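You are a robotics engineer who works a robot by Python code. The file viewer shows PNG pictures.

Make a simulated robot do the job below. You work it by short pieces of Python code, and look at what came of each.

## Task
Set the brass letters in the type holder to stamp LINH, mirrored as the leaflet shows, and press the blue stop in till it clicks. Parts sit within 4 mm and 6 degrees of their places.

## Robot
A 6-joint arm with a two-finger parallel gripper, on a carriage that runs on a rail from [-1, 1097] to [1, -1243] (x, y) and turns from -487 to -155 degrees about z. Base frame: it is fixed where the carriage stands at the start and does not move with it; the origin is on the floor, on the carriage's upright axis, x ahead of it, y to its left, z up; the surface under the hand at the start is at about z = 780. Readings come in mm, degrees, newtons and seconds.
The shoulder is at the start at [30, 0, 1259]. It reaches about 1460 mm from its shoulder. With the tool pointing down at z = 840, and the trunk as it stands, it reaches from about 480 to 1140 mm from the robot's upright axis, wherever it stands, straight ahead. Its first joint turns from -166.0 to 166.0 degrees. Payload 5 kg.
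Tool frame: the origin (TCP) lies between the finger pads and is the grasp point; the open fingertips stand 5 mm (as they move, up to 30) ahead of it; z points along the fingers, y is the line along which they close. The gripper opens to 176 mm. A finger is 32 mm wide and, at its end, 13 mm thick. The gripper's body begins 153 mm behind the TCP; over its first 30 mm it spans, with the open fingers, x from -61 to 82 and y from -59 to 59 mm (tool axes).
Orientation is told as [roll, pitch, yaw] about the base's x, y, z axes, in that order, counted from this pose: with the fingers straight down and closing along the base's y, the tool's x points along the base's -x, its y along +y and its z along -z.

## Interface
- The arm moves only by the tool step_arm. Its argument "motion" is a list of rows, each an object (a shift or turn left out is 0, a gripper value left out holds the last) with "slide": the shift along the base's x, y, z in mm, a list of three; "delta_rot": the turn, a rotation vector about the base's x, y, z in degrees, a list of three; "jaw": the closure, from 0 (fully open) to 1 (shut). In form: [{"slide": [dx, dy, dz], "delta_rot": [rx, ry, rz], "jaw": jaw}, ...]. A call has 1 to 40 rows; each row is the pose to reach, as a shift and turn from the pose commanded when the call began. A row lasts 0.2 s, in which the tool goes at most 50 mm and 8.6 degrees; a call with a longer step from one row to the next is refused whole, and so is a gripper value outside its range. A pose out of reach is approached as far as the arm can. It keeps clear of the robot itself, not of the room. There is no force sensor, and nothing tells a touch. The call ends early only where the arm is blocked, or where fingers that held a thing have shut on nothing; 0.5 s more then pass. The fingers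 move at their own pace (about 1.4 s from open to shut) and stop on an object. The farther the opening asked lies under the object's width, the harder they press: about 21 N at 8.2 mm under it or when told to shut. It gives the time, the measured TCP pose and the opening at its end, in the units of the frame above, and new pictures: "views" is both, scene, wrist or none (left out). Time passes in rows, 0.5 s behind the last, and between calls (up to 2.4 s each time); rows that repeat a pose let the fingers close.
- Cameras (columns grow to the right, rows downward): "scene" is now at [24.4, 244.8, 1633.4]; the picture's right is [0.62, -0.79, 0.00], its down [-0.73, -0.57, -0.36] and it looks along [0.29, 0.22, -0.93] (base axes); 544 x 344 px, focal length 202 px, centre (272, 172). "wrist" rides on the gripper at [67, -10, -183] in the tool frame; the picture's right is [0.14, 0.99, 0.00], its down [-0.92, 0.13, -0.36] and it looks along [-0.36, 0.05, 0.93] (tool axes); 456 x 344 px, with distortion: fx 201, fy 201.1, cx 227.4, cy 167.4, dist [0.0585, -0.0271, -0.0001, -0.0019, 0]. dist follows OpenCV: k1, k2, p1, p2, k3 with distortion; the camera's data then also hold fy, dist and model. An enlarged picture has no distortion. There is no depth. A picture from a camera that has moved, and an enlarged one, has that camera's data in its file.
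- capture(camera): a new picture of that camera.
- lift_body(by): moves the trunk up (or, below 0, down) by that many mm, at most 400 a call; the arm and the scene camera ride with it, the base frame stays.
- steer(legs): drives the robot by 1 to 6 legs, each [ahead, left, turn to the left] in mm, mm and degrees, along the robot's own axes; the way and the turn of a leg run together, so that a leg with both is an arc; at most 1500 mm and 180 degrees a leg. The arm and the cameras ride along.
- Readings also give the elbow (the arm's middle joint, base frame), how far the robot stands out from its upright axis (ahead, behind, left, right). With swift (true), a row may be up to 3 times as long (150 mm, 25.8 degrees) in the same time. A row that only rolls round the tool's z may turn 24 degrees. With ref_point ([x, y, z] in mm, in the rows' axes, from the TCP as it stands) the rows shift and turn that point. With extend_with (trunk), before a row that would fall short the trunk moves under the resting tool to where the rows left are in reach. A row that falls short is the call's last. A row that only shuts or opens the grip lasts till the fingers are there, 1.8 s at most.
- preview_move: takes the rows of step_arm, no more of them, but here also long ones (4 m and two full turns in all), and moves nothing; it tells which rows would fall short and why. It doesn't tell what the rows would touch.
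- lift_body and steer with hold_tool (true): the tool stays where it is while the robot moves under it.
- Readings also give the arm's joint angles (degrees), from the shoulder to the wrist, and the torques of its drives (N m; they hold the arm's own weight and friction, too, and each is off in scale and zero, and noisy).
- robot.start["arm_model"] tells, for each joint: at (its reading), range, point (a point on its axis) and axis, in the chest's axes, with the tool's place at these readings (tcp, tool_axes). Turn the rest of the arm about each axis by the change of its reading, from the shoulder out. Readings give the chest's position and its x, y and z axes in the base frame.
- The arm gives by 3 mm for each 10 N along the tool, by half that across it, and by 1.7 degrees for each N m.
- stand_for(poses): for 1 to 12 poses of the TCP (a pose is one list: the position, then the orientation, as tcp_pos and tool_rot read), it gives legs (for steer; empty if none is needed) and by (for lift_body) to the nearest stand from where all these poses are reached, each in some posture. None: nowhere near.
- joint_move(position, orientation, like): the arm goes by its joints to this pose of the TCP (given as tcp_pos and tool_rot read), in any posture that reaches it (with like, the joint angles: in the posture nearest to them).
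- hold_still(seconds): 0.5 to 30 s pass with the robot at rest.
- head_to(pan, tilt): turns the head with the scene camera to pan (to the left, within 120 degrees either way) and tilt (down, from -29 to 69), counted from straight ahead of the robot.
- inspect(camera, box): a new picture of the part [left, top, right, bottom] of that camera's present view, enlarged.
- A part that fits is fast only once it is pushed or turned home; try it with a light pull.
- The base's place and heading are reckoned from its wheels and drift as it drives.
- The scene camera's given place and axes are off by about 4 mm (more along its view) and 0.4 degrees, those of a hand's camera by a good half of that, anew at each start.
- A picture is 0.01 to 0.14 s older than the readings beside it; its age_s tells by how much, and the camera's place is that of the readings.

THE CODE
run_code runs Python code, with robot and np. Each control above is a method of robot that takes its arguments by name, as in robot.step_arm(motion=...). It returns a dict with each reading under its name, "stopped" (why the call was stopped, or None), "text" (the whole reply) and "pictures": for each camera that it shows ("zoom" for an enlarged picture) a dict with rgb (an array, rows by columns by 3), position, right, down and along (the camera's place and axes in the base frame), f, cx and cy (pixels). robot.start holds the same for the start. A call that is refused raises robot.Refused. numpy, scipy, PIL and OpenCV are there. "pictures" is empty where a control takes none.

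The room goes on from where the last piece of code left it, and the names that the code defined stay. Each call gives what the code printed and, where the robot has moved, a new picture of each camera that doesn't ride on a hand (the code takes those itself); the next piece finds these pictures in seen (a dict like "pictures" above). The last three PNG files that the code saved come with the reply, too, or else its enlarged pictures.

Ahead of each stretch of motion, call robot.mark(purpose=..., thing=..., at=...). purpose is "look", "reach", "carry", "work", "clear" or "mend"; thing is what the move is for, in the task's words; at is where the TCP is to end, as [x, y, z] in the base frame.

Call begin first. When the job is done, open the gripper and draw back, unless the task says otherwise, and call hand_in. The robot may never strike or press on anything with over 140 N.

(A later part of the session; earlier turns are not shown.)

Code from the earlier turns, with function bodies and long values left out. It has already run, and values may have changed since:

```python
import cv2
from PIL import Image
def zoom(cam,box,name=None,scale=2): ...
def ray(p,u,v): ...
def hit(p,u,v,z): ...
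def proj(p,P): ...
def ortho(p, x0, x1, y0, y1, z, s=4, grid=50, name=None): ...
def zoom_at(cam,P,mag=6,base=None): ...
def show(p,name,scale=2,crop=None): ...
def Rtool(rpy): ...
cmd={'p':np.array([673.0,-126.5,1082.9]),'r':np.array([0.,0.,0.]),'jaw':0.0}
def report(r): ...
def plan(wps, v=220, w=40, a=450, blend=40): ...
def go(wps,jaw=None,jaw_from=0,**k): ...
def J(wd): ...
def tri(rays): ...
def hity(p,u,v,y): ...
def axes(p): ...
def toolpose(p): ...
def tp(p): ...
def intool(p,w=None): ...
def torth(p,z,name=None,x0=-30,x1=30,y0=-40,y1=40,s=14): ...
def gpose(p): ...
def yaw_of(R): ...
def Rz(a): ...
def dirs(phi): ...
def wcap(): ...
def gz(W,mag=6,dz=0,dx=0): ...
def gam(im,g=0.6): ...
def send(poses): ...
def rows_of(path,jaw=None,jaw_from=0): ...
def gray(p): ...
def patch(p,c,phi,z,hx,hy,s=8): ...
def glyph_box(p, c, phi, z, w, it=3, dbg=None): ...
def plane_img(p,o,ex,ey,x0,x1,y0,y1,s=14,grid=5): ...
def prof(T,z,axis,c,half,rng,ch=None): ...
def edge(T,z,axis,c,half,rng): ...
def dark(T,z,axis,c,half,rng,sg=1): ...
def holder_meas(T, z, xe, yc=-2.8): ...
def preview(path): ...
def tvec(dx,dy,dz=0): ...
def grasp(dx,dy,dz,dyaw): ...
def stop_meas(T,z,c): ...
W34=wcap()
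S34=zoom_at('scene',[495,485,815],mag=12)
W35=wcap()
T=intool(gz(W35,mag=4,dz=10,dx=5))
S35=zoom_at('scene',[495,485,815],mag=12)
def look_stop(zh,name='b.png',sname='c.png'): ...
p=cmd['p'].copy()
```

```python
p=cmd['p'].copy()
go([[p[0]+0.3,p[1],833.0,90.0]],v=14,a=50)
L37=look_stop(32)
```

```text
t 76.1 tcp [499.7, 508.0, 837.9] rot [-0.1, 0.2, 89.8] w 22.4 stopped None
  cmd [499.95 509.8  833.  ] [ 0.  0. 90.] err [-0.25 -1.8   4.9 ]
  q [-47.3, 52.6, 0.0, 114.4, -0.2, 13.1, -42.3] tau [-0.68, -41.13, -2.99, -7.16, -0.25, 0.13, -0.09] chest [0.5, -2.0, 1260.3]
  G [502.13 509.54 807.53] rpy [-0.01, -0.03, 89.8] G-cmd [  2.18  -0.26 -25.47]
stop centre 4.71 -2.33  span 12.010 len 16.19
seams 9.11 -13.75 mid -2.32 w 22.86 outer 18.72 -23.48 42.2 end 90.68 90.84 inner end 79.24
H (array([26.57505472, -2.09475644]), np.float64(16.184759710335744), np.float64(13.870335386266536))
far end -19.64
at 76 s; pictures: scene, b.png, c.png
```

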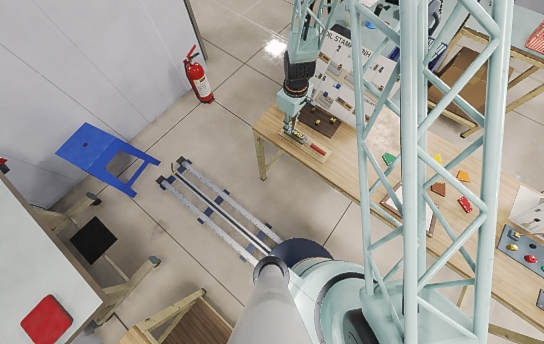

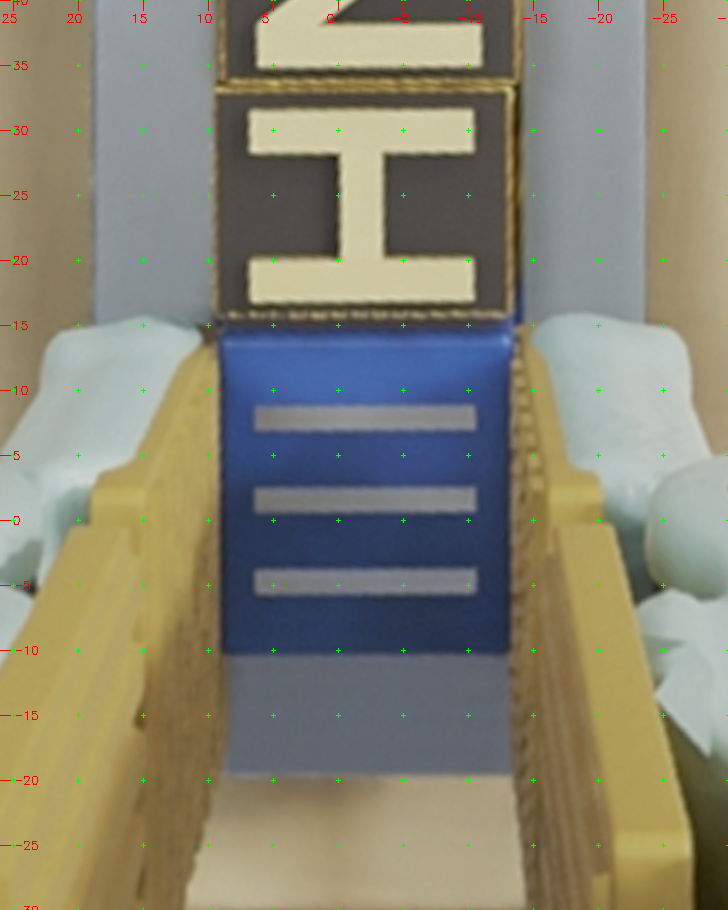

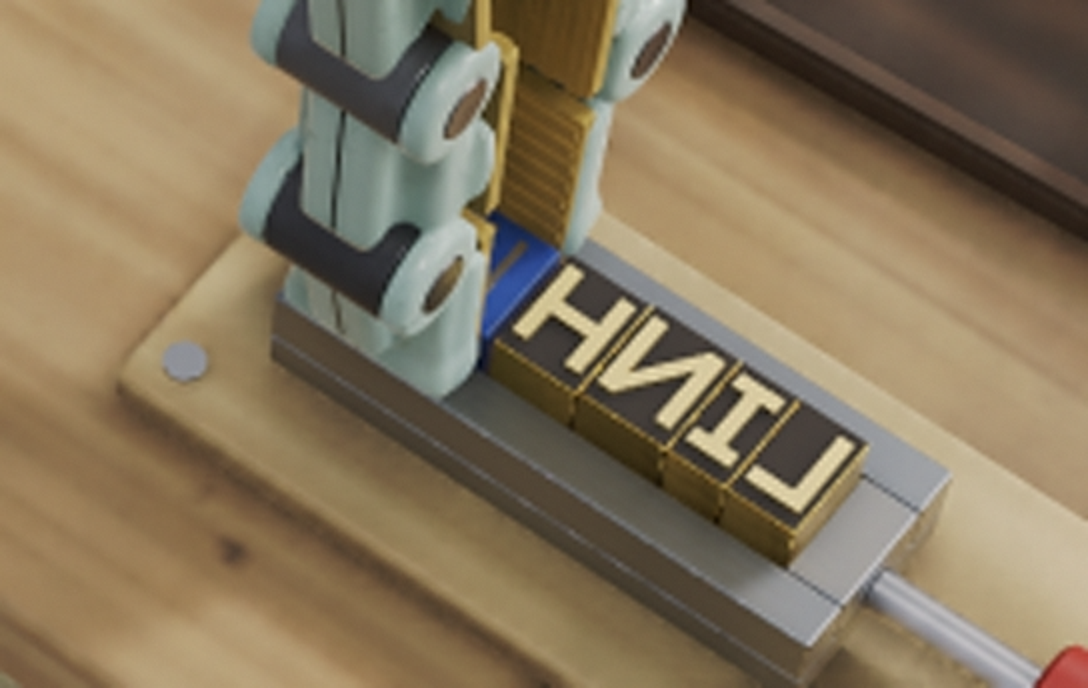

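```python
p=cmd['p'].copy()
go([[p[0],p[1],828.0,90.0]],v=10,a=50)
L38=look_stop(32)
def ecc(Ta,Tb,z,reg):
    a=ortho(Ta,*reg,z,s=10,grid=0).astype(np.float32).mean(2);b=ortho(Tb,*reg,z,s=10,grid=0).astype(np.float32).mean(2)
    M=np.eye(2,3,dtype=np.float32); cc,M=cv2.findTransformECC(a,b,M,cv2.MOTION_AFFINE,(3,200,1e-7),None,5)
    c=np.array([a.shape[1]/2,a.shape[0]/2,1]); d=(M@c-c[:2])/10
    sc=np.sqrt(np.linalg.det(M[:,:2])); print('ecc %.4f  dx %.2f dy %.2f  closer by %.2f mm'%(cc,-d[1],-d[0],(183+z)*(1-1/sc)))
ecc(L37[1],L38[1],20,(19,42,-13,8))
ecc(L37[1],L38[1],22,(-4,13,-11.5,7))
```

```text
t 77.1 tcp [500.1, 508.1, 838.0] rot [-0.2, 0.3, 89.8] w 22.4 stopped None
  cmd [499.95 509.8  828.  ] [ 0.  0. 90.] err [ 0.15 -1.7  10.  ]
  q [-47.4, 52.7, 0.0, 114.4, -0.8, 13.1, -41.6] tau [-0.84, -35.97, -3.12, -7.5, 0.18, -0.56, 0.04] chest [-1.5, -1.3, 1260.2]
  G [502.07 509.38 806.7 ] rpy [-0.19, 0.07, 89.74] G-cmd [  2.12  -0.42 -21.3 ]
stop centre 4.53 -2.33  span 12.057 len 16.25
seams 9.15 -13.79 mid -2.32 w 22.94 outer 18.8 -23.52 42.32 end 90.8 90.96 inner end 79.4
H (array([26.51124707, -2.0970716 ]), np.float64(16.253493925429403), np.float64(13.95054058146578))
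far end -19.92
ecc 0.9976  dx -0.04 dy -0.00  closer by 0.75 mm
ecc 0.9951  dx -0.20 dy 0.01  closer by 0.91 mm
at 77 s; pictures: scene, b.png, c.png
```

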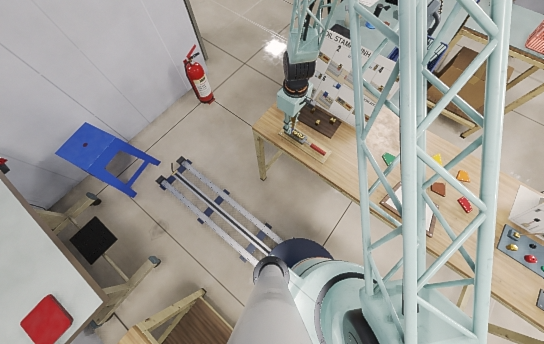

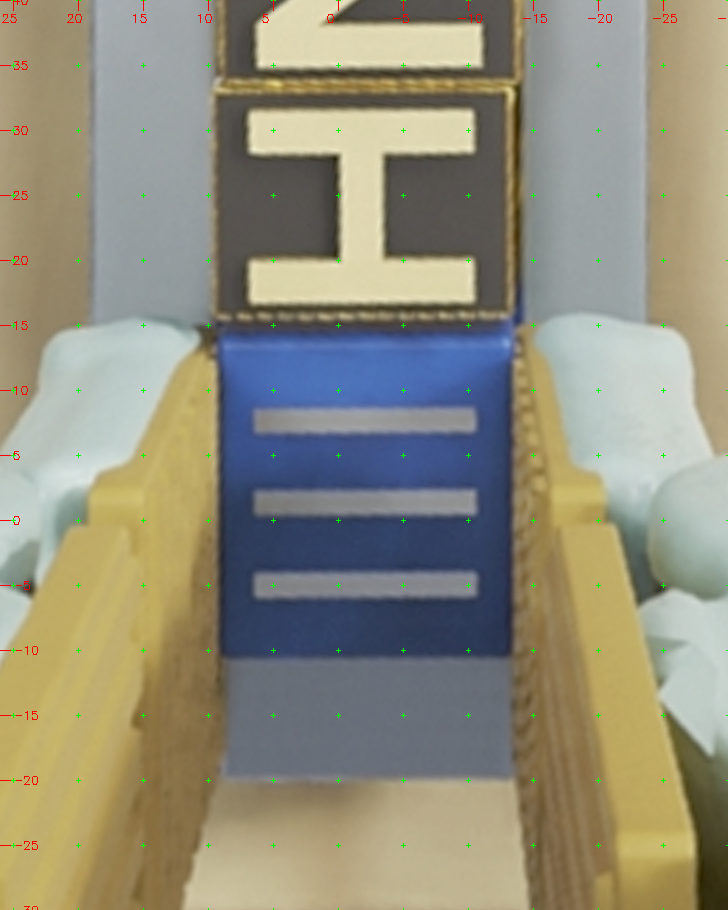

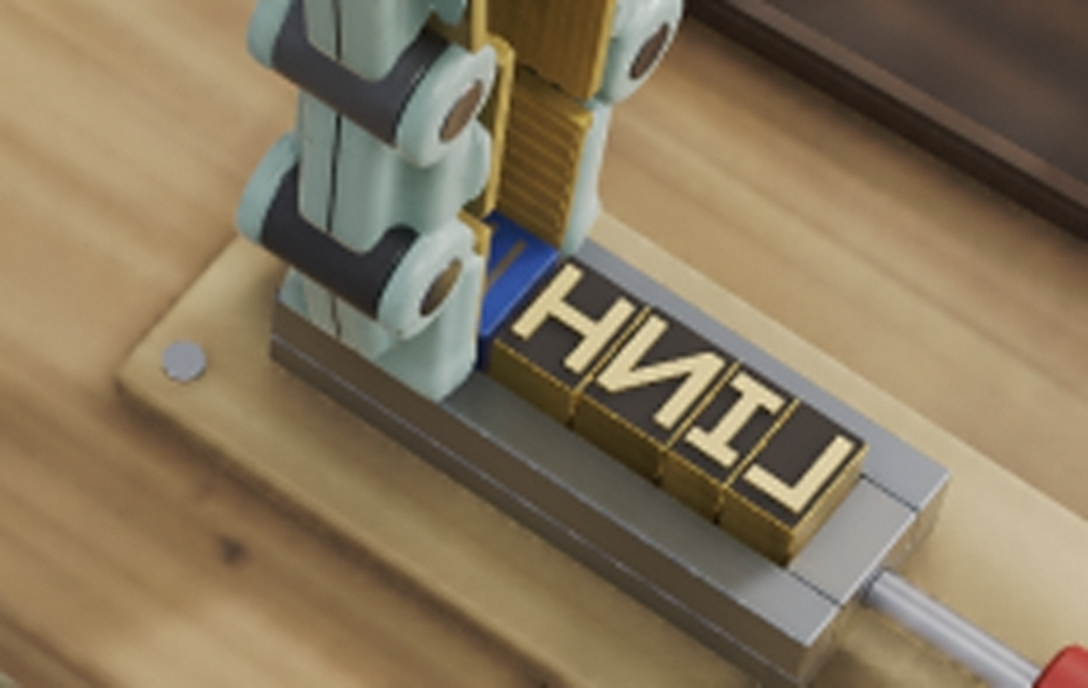

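```python
p=cmd['p'].copy()
robot.mark(purpose='work',thing='blue stop',at=[float(p[0]),float(p[1]),839.2])
go([[p[0],p[1],839.2,90.0]],v=16,a=50)
L39=look_stop(32)
ecc(L38[1],L39[1],20,(19,42,-13,8))
ecc(L38[1],L39[1],22,(-4,13,-11.5,7))
```

```text
t 78.6 tcp [500.2, 508.4, 840.8] rot [-0.1, 0.2, 89.8] w 22.4 stopped None
  cmd [499.95 509.8  839.2 ] [ 0.  0. 90.] err [ 0.25 -1.4   1.6 ]
  q [-47.3, 52.4, 0.0, 114.4, -0.5, 13.3, -42.1] tau [-0.29, -47.62, -3.81, -9.93, 0.18, -0.05, -0.09] chest [-1.1, -0.9, 1260.1]
  G [502.65 509.24 810.31] rpy [0.0, 0.08, 89.82] G-cmd [  2.7   -0.56 -28.89]
stop centre 4.53 -2.34  span 12.062 len 16.25
seams 9.27 -13.35 mid -2.04 w 22.62 outer 18.76 -22.92 41.68 end 90.76 90.92 inner end 79.48
H (array([27.41818831, -1.81783117]), np.float64(15.978340053763441), np.float64(13.711755442334415))
far end -18.52
ecc 0.9969  dx 0.84 dy 0.30  closer by -3.31 mm
ecc 0.9987  dx -0.01 dy -0.01  closer by 0.01 mm
at 79 s; pictures: scene, b.png, c.png
```

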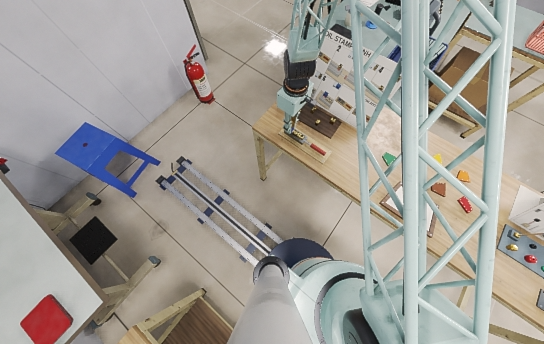

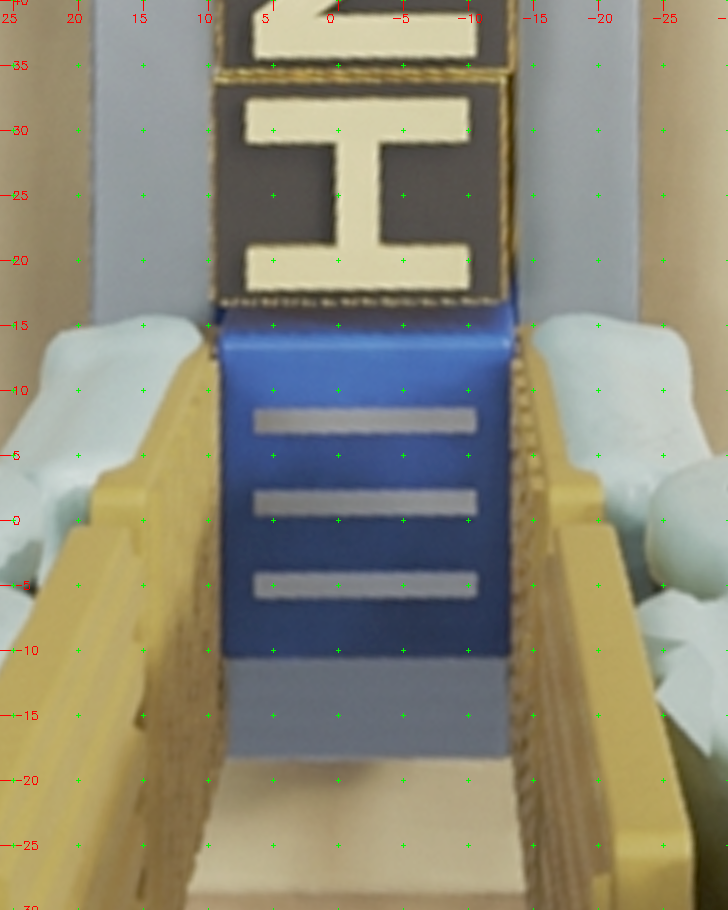

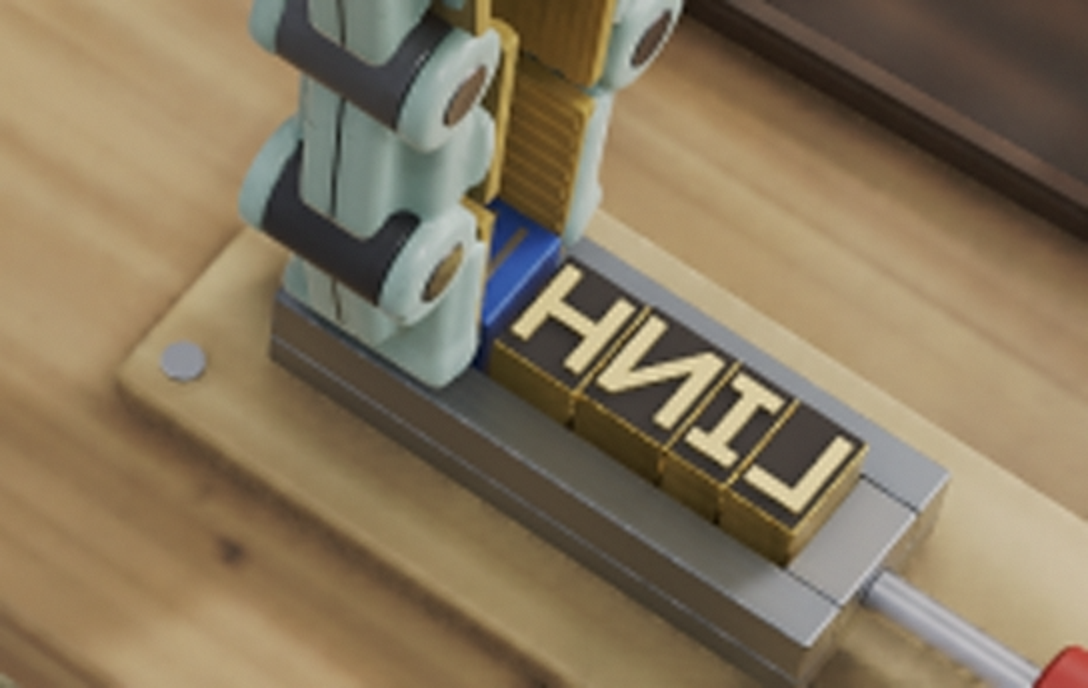

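```python
p=cmd['p'].copy()
robot.mark(purpose='work',thing='blue stop',at=[float(p[0]),float(p[1]),836.7])
go([[p[0],p[1],849.0,90.0]],v=22,a=60)
L40=look_stop(44.3)
```

```text
t 79.7 tcp [498.4, 507.7, 848.2] rot [-0.2, 0.2, 89.8] w 22.4 stopped None
  cmd [499.95 509.8  849.  ] [ 0.  0. 90.] err [-1.55 -2.1  -0.8 ]
  q [-47.3, 51.5, 0.0, 114.7, -0.7, 13.7, -41.8] tau [-2.49, -46.66, -2.91, -8.52, -0.25, 0.82, 0.04] chest [0.3, -0.5, 1259.0]
  G [501.07 508.45 818.76] rpy [-0.15, 0.1, 89.77] G-cmd [  1.12  -1.35 -30.24]
stop centre 4.54 -2.34  span 12.063 len 16.25
seams 9.27 -13.67 mid -2.2 w 22.94 outer 18.92 -23.4 42.32 end 91.08 91.2 inner end 79.54
H (array([26.74378813, -1.96218036]), np.float64(16.257312492934613), np.float64(13.945966081162933))
far end -19.64
at 80 s; pictures: scene, b.png, c.png
```

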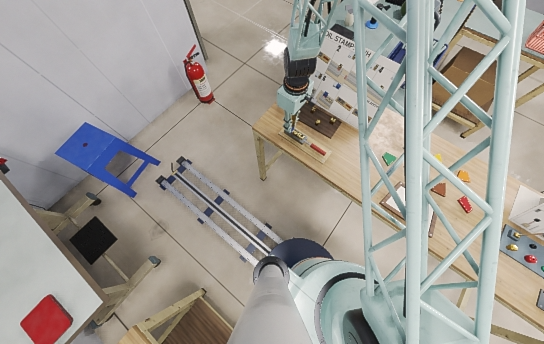

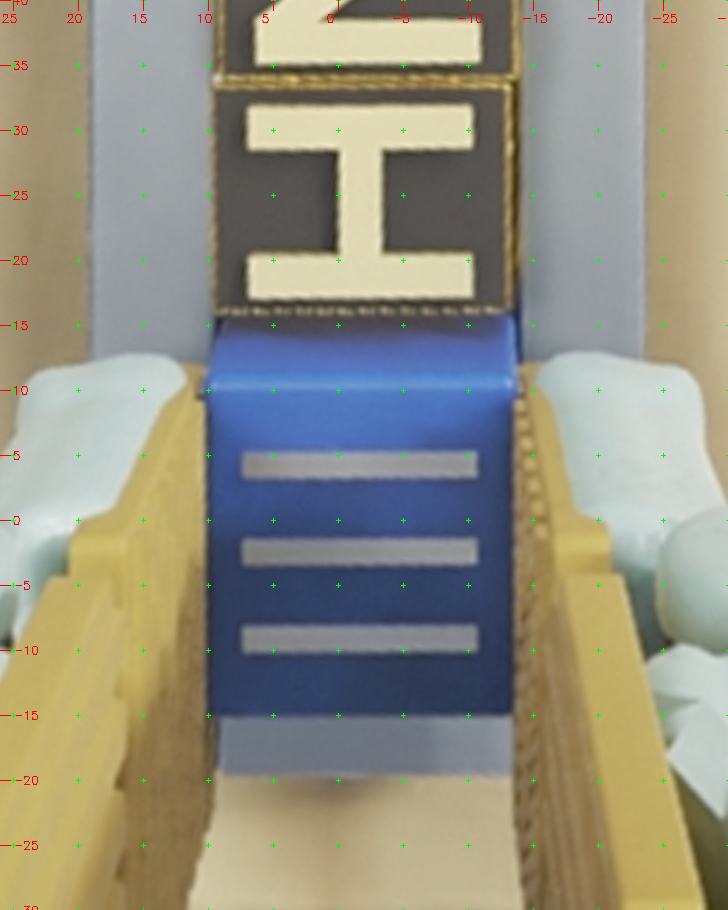

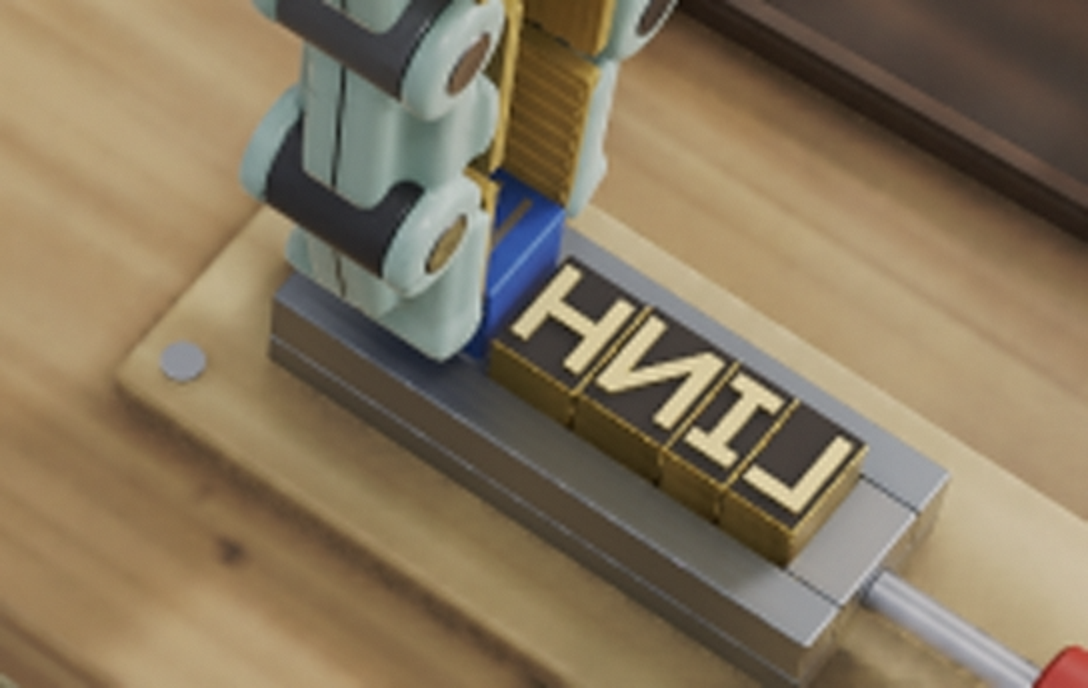

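```python
p=cmd['p'].copy()
go([[p[0],p[1]-0.5,847.8,90.0],[p[0],p[1]-0.4,836.7,90.0]],v=16,a=50,blend=0.5)
L41=look_stop(32)
ecc(L38[1],L41[1],20,(19,42,-13,8))
ecc(L38[1],L41[1],22,(-4,13,-11.5,7))
```

```text
t 81.2 tcp [499.6, 508.0, 837.1] rot [-0.2, 0.2, 89.8] w 22.4 stopped None
  cmd [499.95 509.4  836.7 ] [ 0.  0. 90.] err [-0.35 -1.4   0.4 ]
  q [-47.3, 52.5, 0.0, 114.6, -0.7, 12.8, -41.7] tau [-0.99, -47.6, -3.52, -6.1, 0.24, 1.37, 0.06] chest [0.3, -0.5, 1259.1]
  G [500.23 508.27 807.7 ] rpy [-0.12, 0.07, 89.81] G-cmd [  0.28  -1.13 -29.  ]
stop centre 4.53 -2.36  span 12.062 len 16.25
seams 8.75 -14.15 mid -2.7 w 22.9 outer 18.34 -23.86 42.2 end 90.36 90.52 inner end 78.92
H (array([26.26354576, -2.47988253]), np.float64(16.179797979797982), np.float64(13.885598565185639))
far end -19.96
ecc 0.9974  dx -0.28 dy -0.39  closer by -0.83 mm
ecc 0.9988  dx -0.00 dy -0.02  closer by -0.14 mm
at 81 s; pictures: scene, b.png, c.png
```

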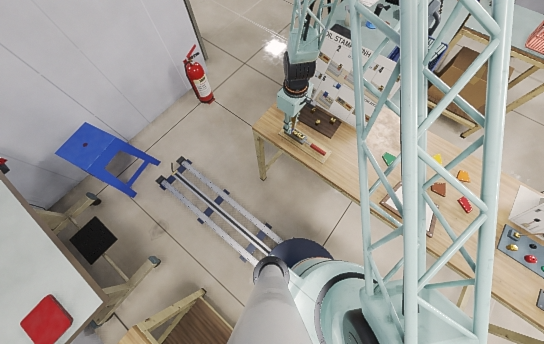

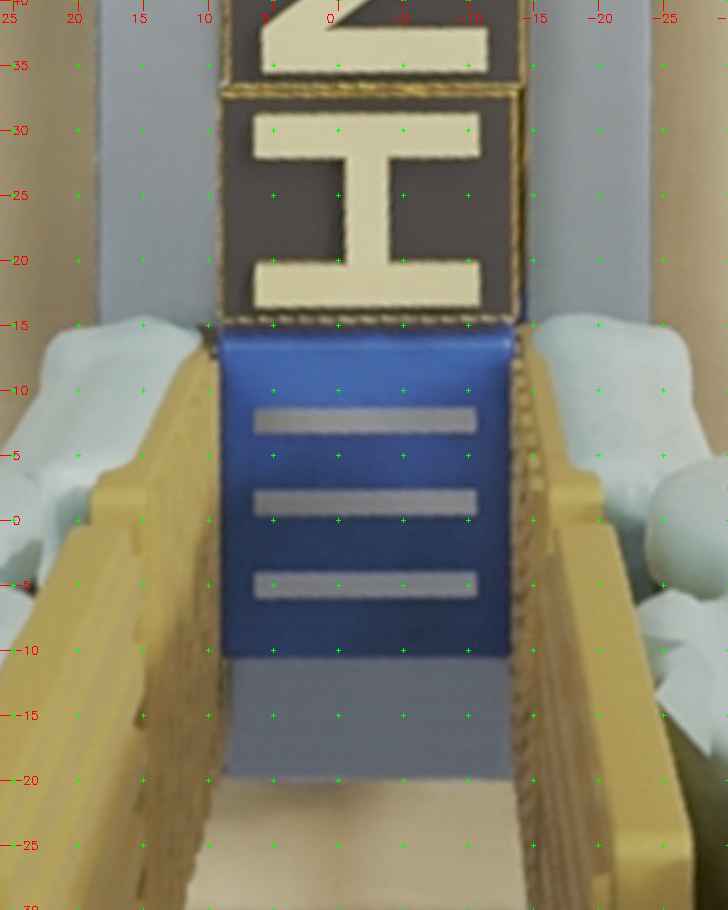

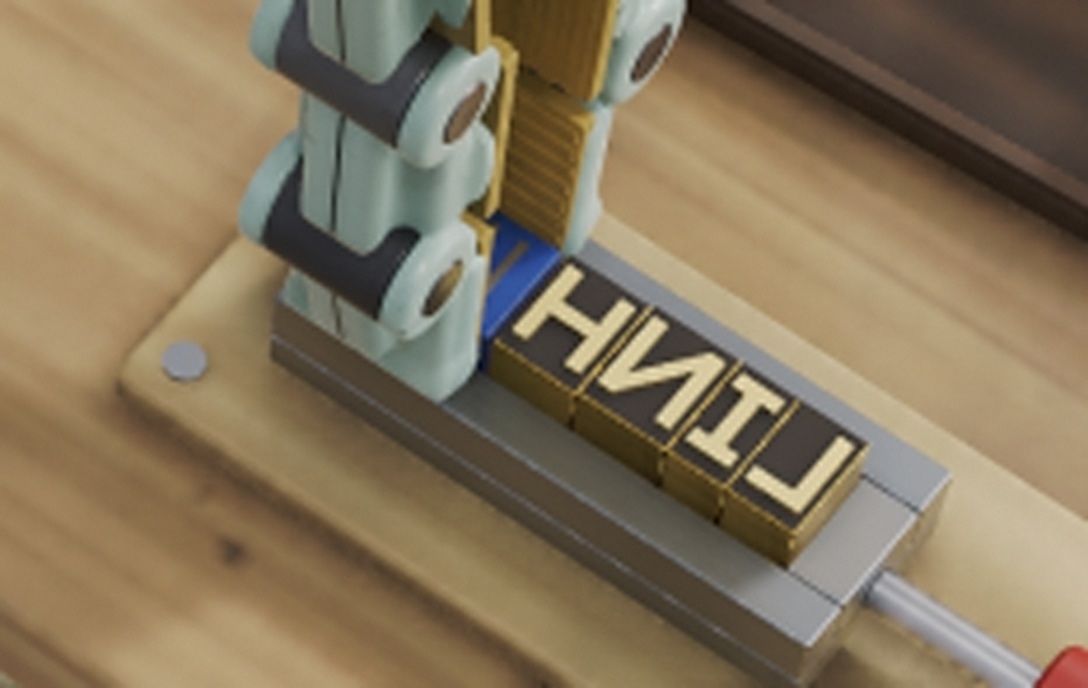

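```python
p=cmd['p'].copy()
robot.mark(purpose='work',thing='blue stop',at=[float(p[0]),float(p[1]+1.5),833.0])
send([(p,[0,0,90],J(30))])
L42=look_stop(32,'a.png')
ecc(L41[1],L42[1],20,(19,42,-13,8))
ecc(L41[1],L42[1],22,(-4,13,-11.5,7))
path=plan([[p[0]+0.2,p[1]+1.5,851,90.0]],v=30,a=80)
send(rows_of(path)+[(path[-1][:3],[0,0,90],1.0)])
W43=wcap(); W43g=gz(W43,mag=4,dz=0,dx=5); T43=intool(W43g)
Image.fromarray(gam(ortho(T43,-30,40,-30,26,30,s=13,grid=5),0.8)).save('b.png')
print('H',glyph_box(intool(gz(W43,dz=5,dx=22)),(28,-2.4),-89.7,34.2,17))
S43=zoom_at('scene',[495,485,815],mag=14); show(S43,'c.png')
```

```text
t 81.9 tcp [499.6, 508.1, 836.8] rot [-0.2, 0.2, 89.8] w 29.8 stopped None
  cmd [499.95 509.4  836.7 ] [ 0.  0. 90.] err [-0.35 -1.3   0.1 ]
  q [-47.3, 52.6, 0.0, 114.6, -0.5, 12.9, -42.0] tau [-0.75, -45.73, -3.38, -8.05, -0.36, 0.6, 0.04] chest [0.2, -0.6, 1259.1]
  G [500.3  508.35 807.54] rpy [-0.07, 0.05, 89.85] G-cmd [  0.35  -1.05 -29.16]
stop centre 4.48 -2.58  span 12.022 len 16.19
seams 8.91 -14.03 mid -2.56 w 22.94 outer 18.52 -23.72 42.24 end 90.56 90.76 inner end 79.14
H (array([26.37687583, -2.3568792 ]), np.float64(16.219815668202763), np.float64(13.923678290213722))
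far end -19.92
ecc 0.9966  dx 0.14 dy 0.14  closer by 0.34 mm
ecc 0.9759  dx -0.07 dy -0.21  closer by -0.38 mm
t 83.6 tcp [499.6, 510.0, 850.8] rot [-0.3, 0.1, 89.8] w 0.0 stopped None
  cmd [500.15 510.9  851.  ] [ 0.  0. 90.] err [-0.55 -0.9  -0.2 ]
  q [-47.4, 51.4, 0.0, 114.7, -0.7, 13.9, -41.7] tau [-1.88, -45.43, -2.9, -8.94, -0.06, 0.87, -0.04] chest [0.3, -0.5, 1259.0]
  G [501.94 511.43 820.98] rpy [-0.25, -0.0, 89.85] G-cmd [  1.79   0.53 -30.02]
H (array([28.25777682, -1.99494965]), np.float64(16.225454545454543), np.float64(13.936291863595013))
at 84 s; pictures: scene, a.png, b.png, c.png
```

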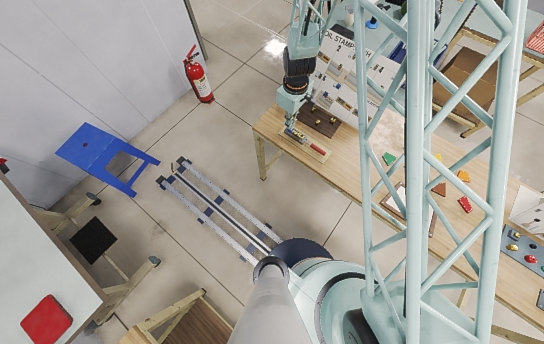

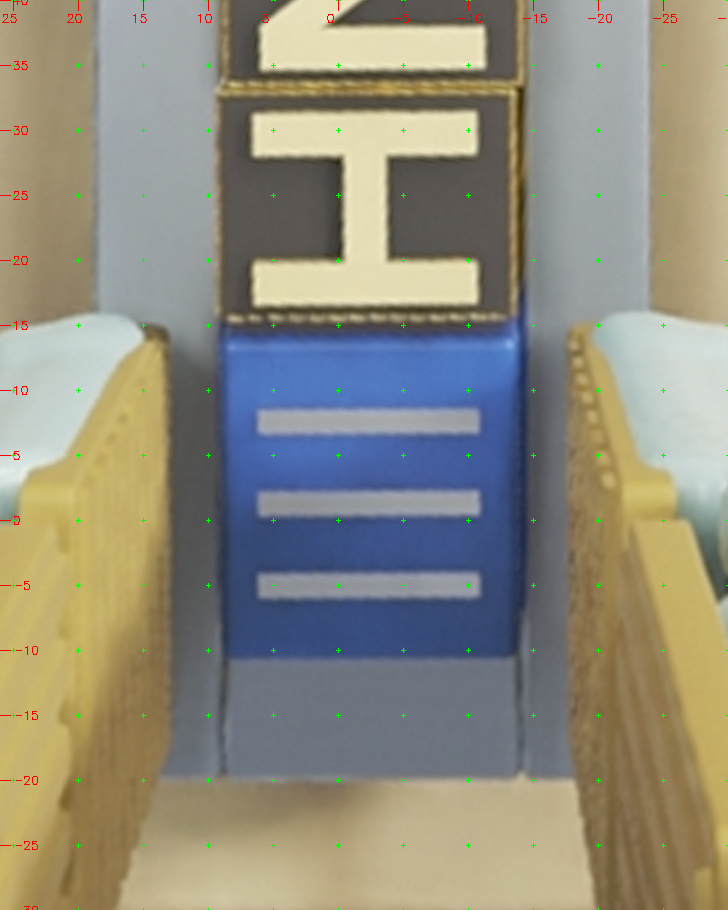

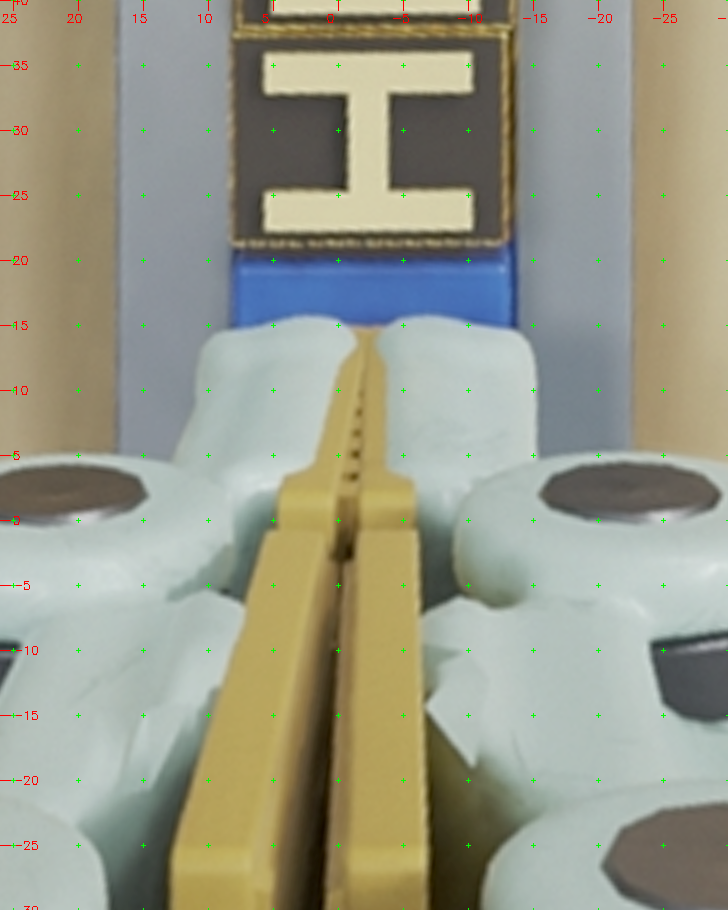

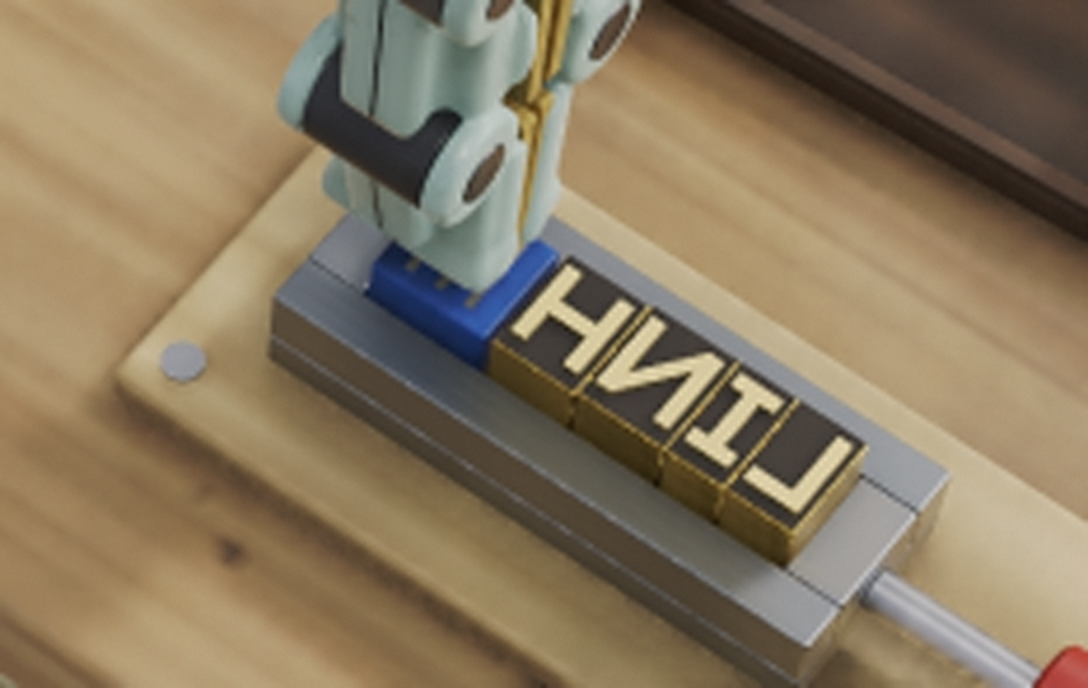

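```python
p=cmd['p'].copy()
go([[p[0],p[1],829,90.0]],v=20,a=60)
W44=wcap(); T44=intool(gz(W44,mag=4,dz=0,dx=5))
Image.fromarray(gam(ortho(T44,-30,40,-30,26,27,s=13,grid=5),0.8)).save('b.png')
print('H',glyph_box(intool(gz(W44,dz=-3,dx=22)),(28,-2.4),-89.7,26,17))
S44=zoom_at('scene',[495,485,815],mag=14); show(S44,'c.png')
```

```text
t 85.4 tcp [499.7, 510.0, 842.0] rot [-0.3, 0.5, 89.8] w 0.0 stopped None
  cmd [500.15 510.9  829.  ] [ 0.  0. 90.] err [-0.45 -0.9  13.  ]
  q [-47.6, 52.3, 0.0, 114.3, -2.2, 13.6, -40.1] tau [2.84, -27.01, -4.17, -4.96, 2.9, -1.39, -2.1] chest [-1.3, -0.6, 1259.5]
  G [500.88 510.13 812.51] rpy [-0.42, 0.37, 89.76] G-cmd [  0.73  -0.77 -16.49]
H (array([27.4584801 , -2.76610569]), np.float64(16.260492482427964), np.float64(13.961867605686503))
at 85 s; pictures: scene, b.png, c.png
```

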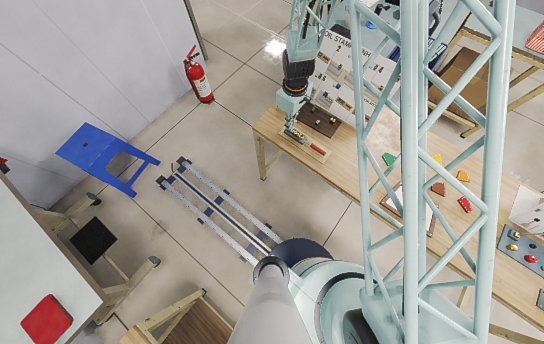

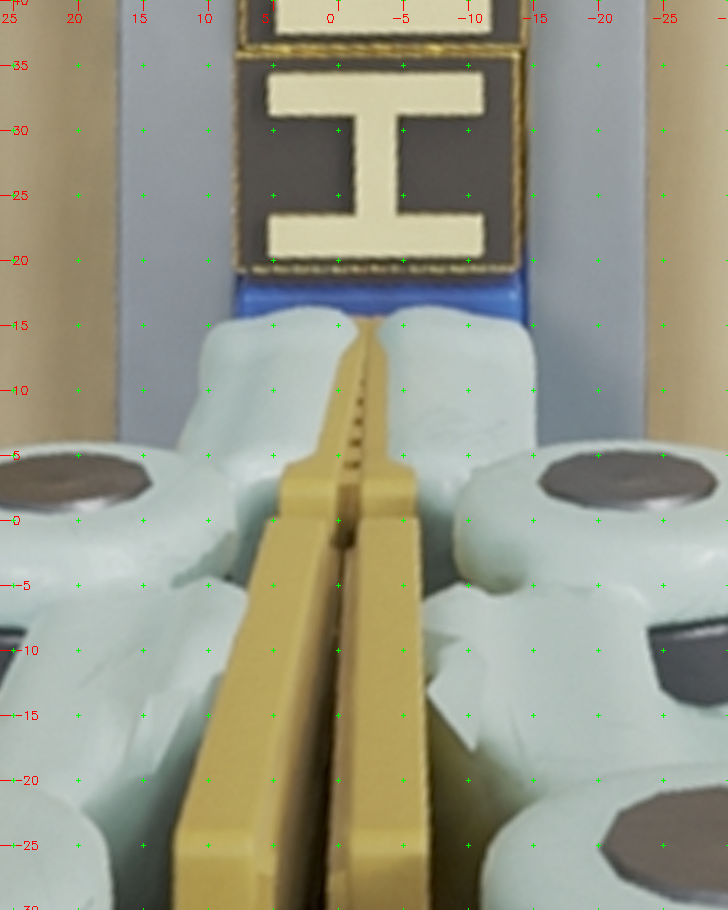

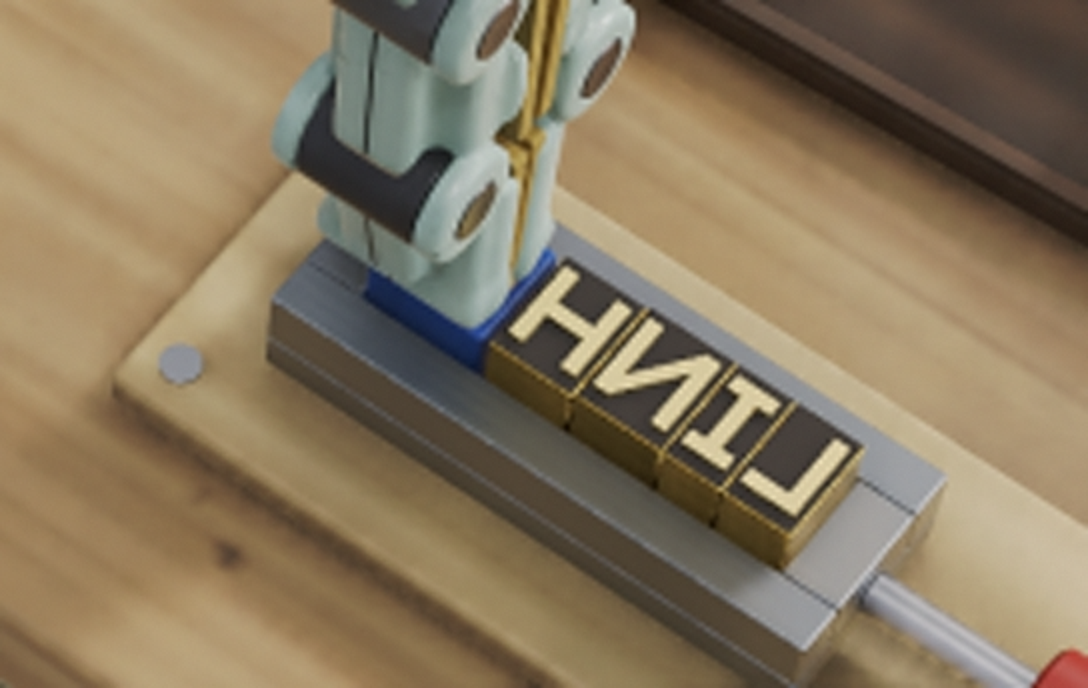

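```python
p=cmd['p'].copy()
rows=[(p+[0,0,d],[0,0,90],None) for d in (-2,-4,-5)]
cmd_save=cmd['p'].copy(); cmd['p']=p+[0,0,-5]
path=plan([[p[0],p[1],850,90.0]],v=35,a=80); cmd['p']=cmd_save
send(rows+rows_of(path)+[(path[-1][:3],[0,0,90],J(30))])
L45=look_stop(45.3)
```

```text
t 88.1 tcp [500.7, 508.8, 850.7] rot [-0.2, -0.1, 89.8] w 29.9 stopped None
  cmd [500.15 510.9  850.  ] [ 0.  0. 90.] err [ 0.55 -2.1   0.7 ]
  q [-47.4, 51.4, 0.0, 114.8, -0.8, 13.7, -41.6] tau [-0.44, -46.79, -3.6, -8.97, -0.28, 0.78, 0.11] chest [-0.6, 0.2, 1261.5]
  G [501.56 509.3  819.61] rpy [-0.36, -0.05, 89.76] G-cmd [  1.41  -1.6  -30.39]
stop centre 2.57 -2.90  span 12.317 len 15.31
seams 8.91 -13.99 mid -2.54 w 22.9 outer 18.54 -23.7 42.24 end 91.64 91.76 inner end 80.14
H (array([27.41712466, -2.32988649]), np.float64(16.22882159315339), np.float64(13.908578070152874))
far end -18.8
at 88 s; pictures: scene, b.png, c.png
```

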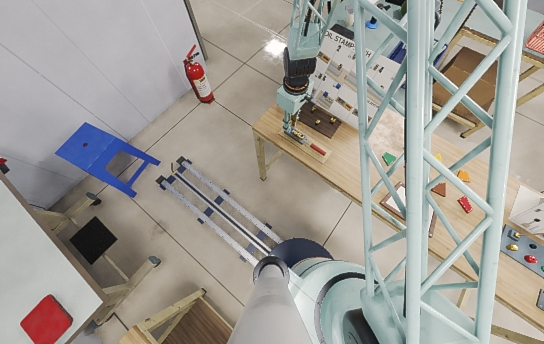

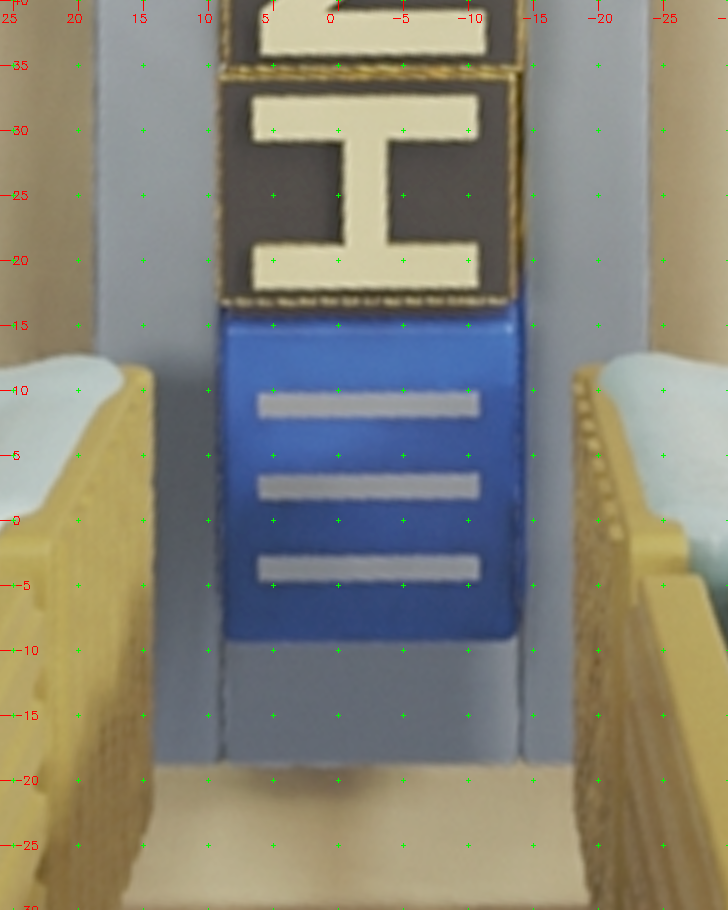

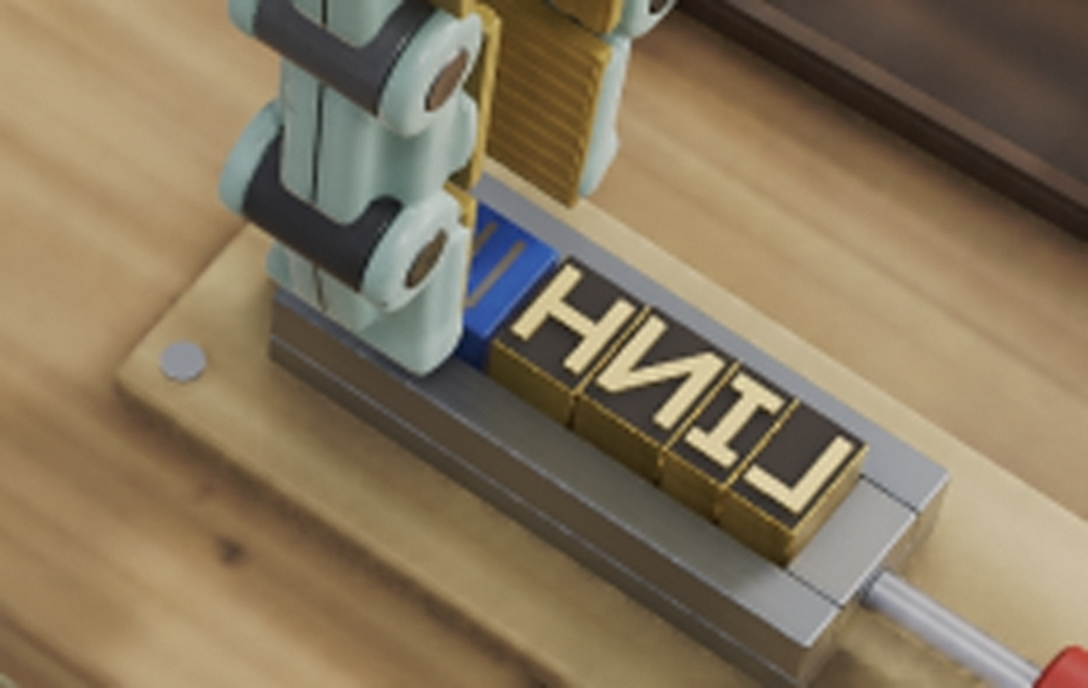

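```python
stop_meas(intool(gz(L45[0],dx=4,dz=6)),35.0,(5.5,-2.5))
p=cmd['p'].copy()
robot.mark(purpose='work',thing='blue stop',at=[float(p[0]),float(p[1]),839.8])
path=plan([[p[0]+0.2,p[1],837.4,90.0]],v=30,a=80)
send(rows_of(path)+[(path[-1][:3],[0,0,90],1.0)])
L46=look_stop(32.5,'a.png')
p=cmd['p'].copy()
send([(p+[0,0,d],[0,0,90],None) for d in (0.8,1.7,2.3)])
L47=look_stop(32.5)
ecc(L46[1],L47[1],20.5,(20,42,-13,8))
ecc(L46[1],L47[1],22.5,(-3,14,-11.5,7))
```

```text
stop centre 5.68 -2.51  span 12.007 len 16.19
t 89.5 tcp [500.2, 509.2, 838.1] rot [-0.1, 0.0, 89.8] w 22.2 stopped None
  cmd [500.35 510.9  837.4 ] [ 0.  0. 90.] err [-0.15 -1.7   0.7 ]
  q [-47.4, 52.6, 0.0, 114.4, -0.7, 13.0, -41.7] tau [-0.64, -46.61, -3.59, -9.45, -0.16, 0.7, -0.01] chest [-0.5, 0.2, 1261.6]
  G [501.29 510.76 807.9 ] rpy [-0.15, 0.15, 89.83] G-cmd [  0.94  -0.14 -29.5 ]
stop centre 6.23 -2.37  span 11.998 len 16.19
seams 9.51 -13.39 mid -1.94 w 22.9 outer 19.14 -23.14 42.28 end 92.28 92.4 inner end 80.86
H (array([28.01574061, -1.72353872]), np.float64(16.22397536656891), np.float64(13.944953760327778))
far end -18.52
t 90.2 tcp [500.5, 510.3, 841.3] rot [-0.2, 0.0, 89.8] w 22.2 stopped None
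  cmd [500.35 510.9  839.7 ] [ 0.  0. 90.] err [ 0.15 -0.6   1.6 ]
  q [-47.4, 52.3, 0.0, 114.5, -0.8, 13.2, -41.6] tau [-1.14, -46.87, -3.73, -8.02, -0.21, 0.7, 0.06] chest [-0.6, 0.2, 1261.6]
  G [502.45 511.83 811.71] rpy [-0.23, -0.03, 89.8] G-cmd [  2.1    0.93 -27.99]
stop centre 6.24 -2.37  span 12.004 len 16.19
seams 9.19 -13.43 mid -2.12 w 22.62 outer 18.72 -23.04 41.76 end 91.84 91.96 inner end 80.58
H (array([28.40762917, -1.91914511]), np.float64(16.007491770901908), np.float64(13.732059655801297))
far end -19.84
ecc 0.9952  dx 0.35 dy -0.18  closer by -2.64 mm
ecc 0.9992  dx -0.00 dy 0.00  closer by 0.09 mm
at 90 s; pictures: scene, a.png, b.png, c.png
```

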